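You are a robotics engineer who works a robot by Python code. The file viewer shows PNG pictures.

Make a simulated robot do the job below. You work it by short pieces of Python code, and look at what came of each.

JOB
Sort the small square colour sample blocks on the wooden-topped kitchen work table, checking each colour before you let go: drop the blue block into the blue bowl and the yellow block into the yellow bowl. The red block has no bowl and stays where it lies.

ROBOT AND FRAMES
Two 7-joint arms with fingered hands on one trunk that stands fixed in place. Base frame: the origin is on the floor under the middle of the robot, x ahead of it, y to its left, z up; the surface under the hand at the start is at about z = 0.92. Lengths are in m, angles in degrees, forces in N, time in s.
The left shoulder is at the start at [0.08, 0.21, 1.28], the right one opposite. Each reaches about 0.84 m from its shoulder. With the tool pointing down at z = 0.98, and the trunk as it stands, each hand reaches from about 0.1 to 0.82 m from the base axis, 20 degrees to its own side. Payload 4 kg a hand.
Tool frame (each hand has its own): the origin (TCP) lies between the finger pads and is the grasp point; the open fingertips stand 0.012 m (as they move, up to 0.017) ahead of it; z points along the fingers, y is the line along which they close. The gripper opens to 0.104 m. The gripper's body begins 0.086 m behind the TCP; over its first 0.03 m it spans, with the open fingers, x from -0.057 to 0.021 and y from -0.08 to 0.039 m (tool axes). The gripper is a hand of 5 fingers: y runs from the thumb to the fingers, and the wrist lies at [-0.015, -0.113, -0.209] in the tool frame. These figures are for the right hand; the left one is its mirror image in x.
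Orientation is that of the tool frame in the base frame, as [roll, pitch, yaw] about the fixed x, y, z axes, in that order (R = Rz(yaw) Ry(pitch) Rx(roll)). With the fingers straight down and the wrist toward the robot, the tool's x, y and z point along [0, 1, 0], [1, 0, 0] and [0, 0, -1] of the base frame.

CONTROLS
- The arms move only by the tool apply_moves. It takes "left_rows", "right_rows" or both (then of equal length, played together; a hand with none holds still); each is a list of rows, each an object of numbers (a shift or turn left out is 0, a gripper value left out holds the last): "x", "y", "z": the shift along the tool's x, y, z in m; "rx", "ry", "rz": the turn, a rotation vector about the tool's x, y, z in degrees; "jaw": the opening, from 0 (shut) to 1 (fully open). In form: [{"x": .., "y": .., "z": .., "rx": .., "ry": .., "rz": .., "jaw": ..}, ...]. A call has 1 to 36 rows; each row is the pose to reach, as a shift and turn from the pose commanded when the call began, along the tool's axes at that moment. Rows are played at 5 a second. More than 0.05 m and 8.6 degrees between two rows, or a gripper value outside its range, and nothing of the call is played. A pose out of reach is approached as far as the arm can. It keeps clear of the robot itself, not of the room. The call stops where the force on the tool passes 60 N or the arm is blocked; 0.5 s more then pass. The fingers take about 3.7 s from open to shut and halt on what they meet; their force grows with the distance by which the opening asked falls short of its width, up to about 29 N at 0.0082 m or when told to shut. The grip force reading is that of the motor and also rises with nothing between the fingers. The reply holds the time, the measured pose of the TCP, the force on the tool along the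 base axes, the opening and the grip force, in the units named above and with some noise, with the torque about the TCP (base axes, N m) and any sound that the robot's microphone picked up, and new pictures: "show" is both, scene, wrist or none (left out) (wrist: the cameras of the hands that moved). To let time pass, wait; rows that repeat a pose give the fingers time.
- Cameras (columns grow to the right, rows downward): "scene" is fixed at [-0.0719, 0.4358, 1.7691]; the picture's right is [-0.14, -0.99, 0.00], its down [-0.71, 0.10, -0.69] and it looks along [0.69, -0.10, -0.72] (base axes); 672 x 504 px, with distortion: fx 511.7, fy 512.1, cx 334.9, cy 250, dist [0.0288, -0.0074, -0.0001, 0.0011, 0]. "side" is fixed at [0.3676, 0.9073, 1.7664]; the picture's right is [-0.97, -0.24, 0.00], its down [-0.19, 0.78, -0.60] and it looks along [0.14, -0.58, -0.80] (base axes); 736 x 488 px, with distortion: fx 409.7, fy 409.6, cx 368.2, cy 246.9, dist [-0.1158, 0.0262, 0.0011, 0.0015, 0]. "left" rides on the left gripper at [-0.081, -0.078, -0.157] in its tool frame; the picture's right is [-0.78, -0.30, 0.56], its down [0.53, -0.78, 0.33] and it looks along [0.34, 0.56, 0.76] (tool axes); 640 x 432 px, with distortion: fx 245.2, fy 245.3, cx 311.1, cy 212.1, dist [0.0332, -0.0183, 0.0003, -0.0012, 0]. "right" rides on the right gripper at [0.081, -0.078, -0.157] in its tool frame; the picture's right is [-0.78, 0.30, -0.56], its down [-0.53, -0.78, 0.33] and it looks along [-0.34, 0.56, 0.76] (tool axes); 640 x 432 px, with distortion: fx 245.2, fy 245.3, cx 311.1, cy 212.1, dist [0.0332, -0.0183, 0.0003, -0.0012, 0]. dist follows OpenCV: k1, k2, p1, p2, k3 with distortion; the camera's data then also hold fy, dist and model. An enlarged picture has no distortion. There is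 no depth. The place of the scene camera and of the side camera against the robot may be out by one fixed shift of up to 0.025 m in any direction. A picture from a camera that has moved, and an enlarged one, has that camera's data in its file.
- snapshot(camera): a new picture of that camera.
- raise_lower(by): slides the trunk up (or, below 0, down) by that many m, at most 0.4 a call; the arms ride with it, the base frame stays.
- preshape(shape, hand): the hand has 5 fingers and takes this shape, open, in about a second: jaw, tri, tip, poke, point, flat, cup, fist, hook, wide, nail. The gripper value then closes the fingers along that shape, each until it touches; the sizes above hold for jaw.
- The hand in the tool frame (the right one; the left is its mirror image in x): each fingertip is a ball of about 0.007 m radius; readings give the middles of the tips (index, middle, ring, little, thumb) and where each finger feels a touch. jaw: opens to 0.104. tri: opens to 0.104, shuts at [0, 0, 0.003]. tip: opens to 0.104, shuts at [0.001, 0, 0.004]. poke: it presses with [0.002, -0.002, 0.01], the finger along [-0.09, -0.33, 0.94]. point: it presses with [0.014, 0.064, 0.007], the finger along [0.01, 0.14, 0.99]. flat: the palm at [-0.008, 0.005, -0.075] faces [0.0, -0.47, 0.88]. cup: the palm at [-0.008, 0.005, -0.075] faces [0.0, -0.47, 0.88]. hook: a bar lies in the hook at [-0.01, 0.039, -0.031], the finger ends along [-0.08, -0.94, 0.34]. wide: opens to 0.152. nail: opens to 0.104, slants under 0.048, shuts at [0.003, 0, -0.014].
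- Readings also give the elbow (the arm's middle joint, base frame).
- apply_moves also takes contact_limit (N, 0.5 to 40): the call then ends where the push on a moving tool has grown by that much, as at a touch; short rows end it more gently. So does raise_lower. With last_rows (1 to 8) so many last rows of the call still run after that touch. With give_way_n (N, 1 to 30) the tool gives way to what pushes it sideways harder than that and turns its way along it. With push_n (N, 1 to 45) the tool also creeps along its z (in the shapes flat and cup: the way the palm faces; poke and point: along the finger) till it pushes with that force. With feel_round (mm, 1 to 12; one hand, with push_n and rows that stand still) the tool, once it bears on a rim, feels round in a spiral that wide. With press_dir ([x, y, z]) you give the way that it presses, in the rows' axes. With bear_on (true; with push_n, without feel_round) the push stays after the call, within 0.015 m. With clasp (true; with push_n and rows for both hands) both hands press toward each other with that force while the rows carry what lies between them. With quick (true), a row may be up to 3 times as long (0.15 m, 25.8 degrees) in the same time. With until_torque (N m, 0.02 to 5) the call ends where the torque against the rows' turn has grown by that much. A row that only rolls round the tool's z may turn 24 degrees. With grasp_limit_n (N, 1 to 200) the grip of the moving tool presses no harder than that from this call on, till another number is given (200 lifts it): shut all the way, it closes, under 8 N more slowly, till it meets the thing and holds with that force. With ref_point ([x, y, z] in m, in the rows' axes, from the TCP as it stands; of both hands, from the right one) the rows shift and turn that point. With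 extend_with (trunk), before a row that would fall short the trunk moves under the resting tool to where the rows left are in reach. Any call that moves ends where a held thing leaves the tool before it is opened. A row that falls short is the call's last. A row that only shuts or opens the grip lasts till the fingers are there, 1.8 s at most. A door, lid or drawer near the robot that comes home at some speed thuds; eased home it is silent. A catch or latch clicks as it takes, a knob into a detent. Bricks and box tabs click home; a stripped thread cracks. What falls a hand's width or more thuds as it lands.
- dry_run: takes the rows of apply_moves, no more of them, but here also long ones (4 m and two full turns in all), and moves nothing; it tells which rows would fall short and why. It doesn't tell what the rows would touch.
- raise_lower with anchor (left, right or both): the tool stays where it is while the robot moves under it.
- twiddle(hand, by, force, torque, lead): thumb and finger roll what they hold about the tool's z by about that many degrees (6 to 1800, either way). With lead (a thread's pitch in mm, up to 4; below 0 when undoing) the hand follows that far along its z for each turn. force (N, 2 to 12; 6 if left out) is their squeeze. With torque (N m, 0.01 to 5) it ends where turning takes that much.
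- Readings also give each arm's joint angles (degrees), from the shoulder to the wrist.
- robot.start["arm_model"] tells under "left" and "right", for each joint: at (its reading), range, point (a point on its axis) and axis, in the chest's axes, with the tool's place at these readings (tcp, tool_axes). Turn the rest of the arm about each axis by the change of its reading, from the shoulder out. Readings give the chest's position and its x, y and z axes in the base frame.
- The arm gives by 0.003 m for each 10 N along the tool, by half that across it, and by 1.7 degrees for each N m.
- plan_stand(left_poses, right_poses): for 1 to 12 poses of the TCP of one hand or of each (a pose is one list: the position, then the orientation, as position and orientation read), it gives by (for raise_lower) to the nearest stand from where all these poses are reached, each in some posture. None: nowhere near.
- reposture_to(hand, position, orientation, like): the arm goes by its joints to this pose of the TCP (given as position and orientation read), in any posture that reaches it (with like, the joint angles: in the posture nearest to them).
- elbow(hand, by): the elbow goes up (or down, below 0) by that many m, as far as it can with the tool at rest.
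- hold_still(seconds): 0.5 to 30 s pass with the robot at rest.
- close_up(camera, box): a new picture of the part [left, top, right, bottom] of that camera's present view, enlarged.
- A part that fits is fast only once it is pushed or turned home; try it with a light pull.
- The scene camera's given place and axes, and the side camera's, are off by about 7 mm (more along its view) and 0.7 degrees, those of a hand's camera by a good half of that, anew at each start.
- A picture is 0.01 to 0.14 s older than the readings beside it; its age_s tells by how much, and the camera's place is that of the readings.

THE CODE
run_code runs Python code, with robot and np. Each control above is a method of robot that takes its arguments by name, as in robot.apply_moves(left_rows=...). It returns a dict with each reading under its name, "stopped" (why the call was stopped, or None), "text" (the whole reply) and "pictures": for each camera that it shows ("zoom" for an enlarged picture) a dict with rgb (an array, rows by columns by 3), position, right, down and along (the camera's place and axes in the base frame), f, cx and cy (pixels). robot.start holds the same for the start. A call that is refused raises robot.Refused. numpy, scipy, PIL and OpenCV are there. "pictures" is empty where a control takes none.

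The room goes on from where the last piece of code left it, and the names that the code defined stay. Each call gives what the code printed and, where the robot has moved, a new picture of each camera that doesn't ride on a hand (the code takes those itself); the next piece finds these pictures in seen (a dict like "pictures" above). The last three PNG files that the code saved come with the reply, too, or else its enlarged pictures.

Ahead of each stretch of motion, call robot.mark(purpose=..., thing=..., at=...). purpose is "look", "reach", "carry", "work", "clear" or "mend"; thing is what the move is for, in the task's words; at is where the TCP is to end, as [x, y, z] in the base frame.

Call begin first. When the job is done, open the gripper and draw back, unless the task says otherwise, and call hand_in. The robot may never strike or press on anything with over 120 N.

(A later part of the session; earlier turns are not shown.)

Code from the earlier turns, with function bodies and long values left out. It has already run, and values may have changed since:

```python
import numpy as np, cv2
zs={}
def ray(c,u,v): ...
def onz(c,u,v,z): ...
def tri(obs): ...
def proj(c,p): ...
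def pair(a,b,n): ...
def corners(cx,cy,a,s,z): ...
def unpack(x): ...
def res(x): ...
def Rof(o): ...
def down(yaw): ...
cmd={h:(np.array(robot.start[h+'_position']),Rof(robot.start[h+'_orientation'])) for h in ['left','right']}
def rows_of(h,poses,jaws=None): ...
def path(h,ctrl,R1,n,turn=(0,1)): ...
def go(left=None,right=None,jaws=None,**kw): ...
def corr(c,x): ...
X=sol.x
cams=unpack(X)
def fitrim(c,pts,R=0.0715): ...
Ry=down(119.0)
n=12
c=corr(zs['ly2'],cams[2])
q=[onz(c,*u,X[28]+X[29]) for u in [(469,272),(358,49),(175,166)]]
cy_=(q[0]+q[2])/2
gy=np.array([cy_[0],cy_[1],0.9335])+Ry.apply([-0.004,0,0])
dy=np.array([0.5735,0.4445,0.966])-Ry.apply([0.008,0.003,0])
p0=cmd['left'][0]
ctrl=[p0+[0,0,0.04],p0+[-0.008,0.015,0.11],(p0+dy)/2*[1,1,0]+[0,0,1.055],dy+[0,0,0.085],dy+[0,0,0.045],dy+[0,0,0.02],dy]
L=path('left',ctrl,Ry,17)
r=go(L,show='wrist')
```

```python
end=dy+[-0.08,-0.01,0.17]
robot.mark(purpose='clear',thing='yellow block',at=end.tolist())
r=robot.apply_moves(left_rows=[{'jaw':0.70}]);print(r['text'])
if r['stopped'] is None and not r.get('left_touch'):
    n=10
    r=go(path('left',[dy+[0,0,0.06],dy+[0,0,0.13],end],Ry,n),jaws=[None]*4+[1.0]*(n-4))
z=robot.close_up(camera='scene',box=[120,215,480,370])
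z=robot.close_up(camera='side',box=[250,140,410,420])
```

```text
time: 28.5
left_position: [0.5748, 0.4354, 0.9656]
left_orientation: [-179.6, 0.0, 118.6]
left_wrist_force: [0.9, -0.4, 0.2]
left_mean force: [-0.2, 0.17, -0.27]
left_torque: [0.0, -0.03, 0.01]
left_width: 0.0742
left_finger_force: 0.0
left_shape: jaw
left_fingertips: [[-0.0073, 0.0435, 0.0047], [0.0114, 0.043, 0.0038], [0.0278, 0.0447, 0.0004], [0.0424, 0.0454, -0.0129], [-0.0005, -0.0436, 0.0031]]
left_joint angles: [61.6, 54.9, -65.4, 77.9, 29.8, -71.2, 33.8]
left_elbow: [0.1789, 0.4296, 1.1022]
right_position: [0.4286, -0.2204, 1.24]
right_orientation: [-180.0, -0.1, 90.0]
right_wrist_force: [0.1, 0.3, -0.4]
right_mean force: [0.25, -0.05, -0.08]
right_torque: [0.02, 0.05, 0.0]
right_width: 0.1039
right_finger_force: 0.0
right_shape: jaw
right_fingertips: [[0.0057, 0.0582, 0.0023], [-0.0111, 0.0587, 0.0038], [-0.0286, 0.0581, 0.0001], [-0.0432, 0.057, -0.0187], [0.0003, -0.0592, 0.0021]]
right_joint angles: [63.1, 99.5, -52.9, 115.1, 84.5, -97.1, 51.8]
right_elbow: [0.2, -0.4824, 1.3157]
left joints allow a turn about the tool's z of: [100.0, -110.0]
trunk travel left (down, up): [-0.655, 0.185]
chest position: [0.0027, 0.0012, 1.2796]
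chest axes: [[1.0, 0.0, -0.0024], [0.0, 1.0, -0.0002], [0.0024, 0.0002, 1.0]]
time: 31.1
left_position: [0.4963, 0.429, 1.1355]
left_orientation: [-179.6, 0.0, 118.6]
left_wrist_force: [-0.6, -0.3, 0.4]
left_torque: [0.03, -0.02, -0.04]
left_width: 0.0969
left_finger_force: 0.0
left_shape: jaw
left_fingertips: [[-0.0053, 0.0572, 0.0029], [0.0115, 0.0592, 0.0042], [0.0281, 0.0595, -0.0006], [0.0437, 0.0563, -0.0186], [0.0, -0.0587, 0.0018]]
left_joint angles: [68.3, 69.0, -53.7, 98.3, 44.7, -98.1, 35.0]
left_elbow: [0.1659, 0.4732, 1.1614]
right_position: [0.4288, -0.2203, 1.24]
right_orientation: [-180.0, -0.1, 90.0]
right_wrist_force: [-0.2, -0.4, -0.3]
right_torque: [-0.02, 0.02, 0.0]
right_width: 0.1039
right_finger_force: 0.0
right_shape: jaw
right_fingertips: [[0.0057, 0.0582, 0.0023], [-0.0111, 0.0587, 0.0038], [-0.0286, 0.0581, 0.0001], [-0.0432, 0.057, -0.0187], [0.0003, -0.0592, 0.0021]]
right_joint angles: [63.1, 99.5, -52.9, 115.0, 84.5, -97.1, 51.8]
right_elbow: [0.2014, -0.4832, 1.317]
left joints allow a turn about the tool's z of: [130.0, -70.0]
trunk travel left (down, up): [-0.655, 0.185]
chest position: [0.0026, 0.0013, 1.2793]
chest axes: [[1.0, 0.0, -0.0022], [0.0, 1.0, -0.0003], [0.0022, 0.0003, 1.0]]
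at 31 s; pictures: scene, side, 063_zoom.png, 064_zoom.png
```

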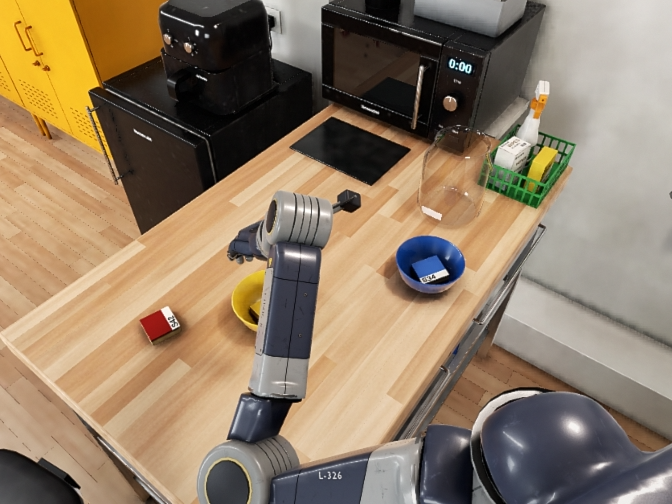

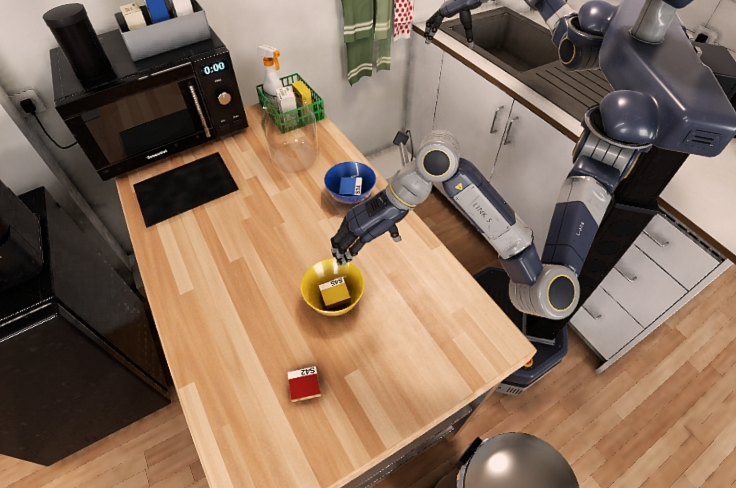

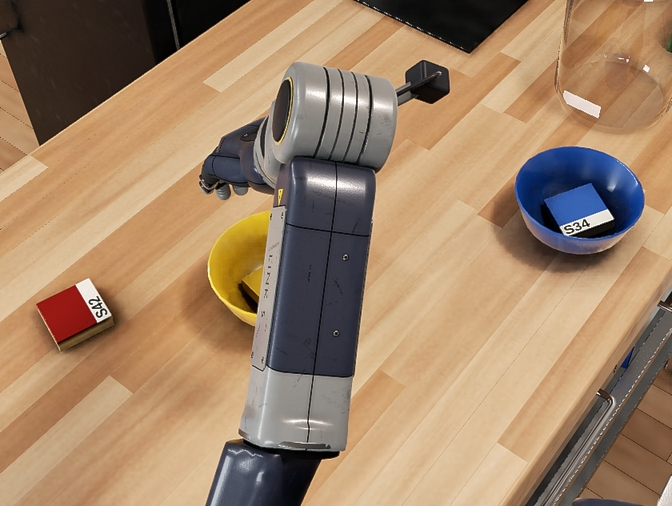

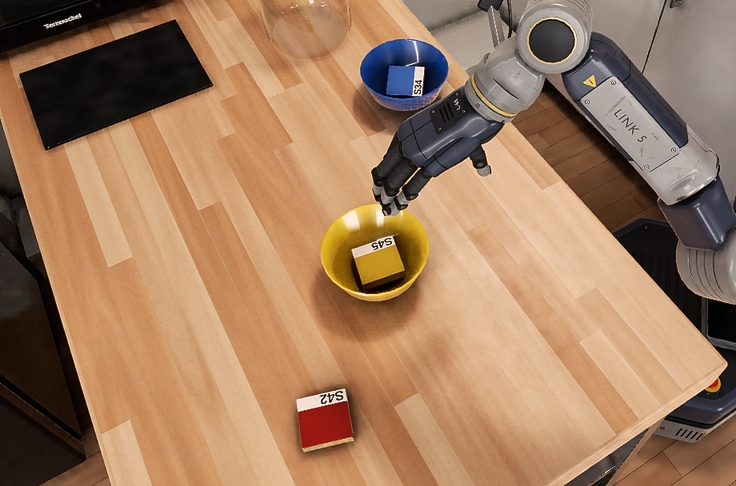

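Request:
hand_in()

```text
Handed in.
```

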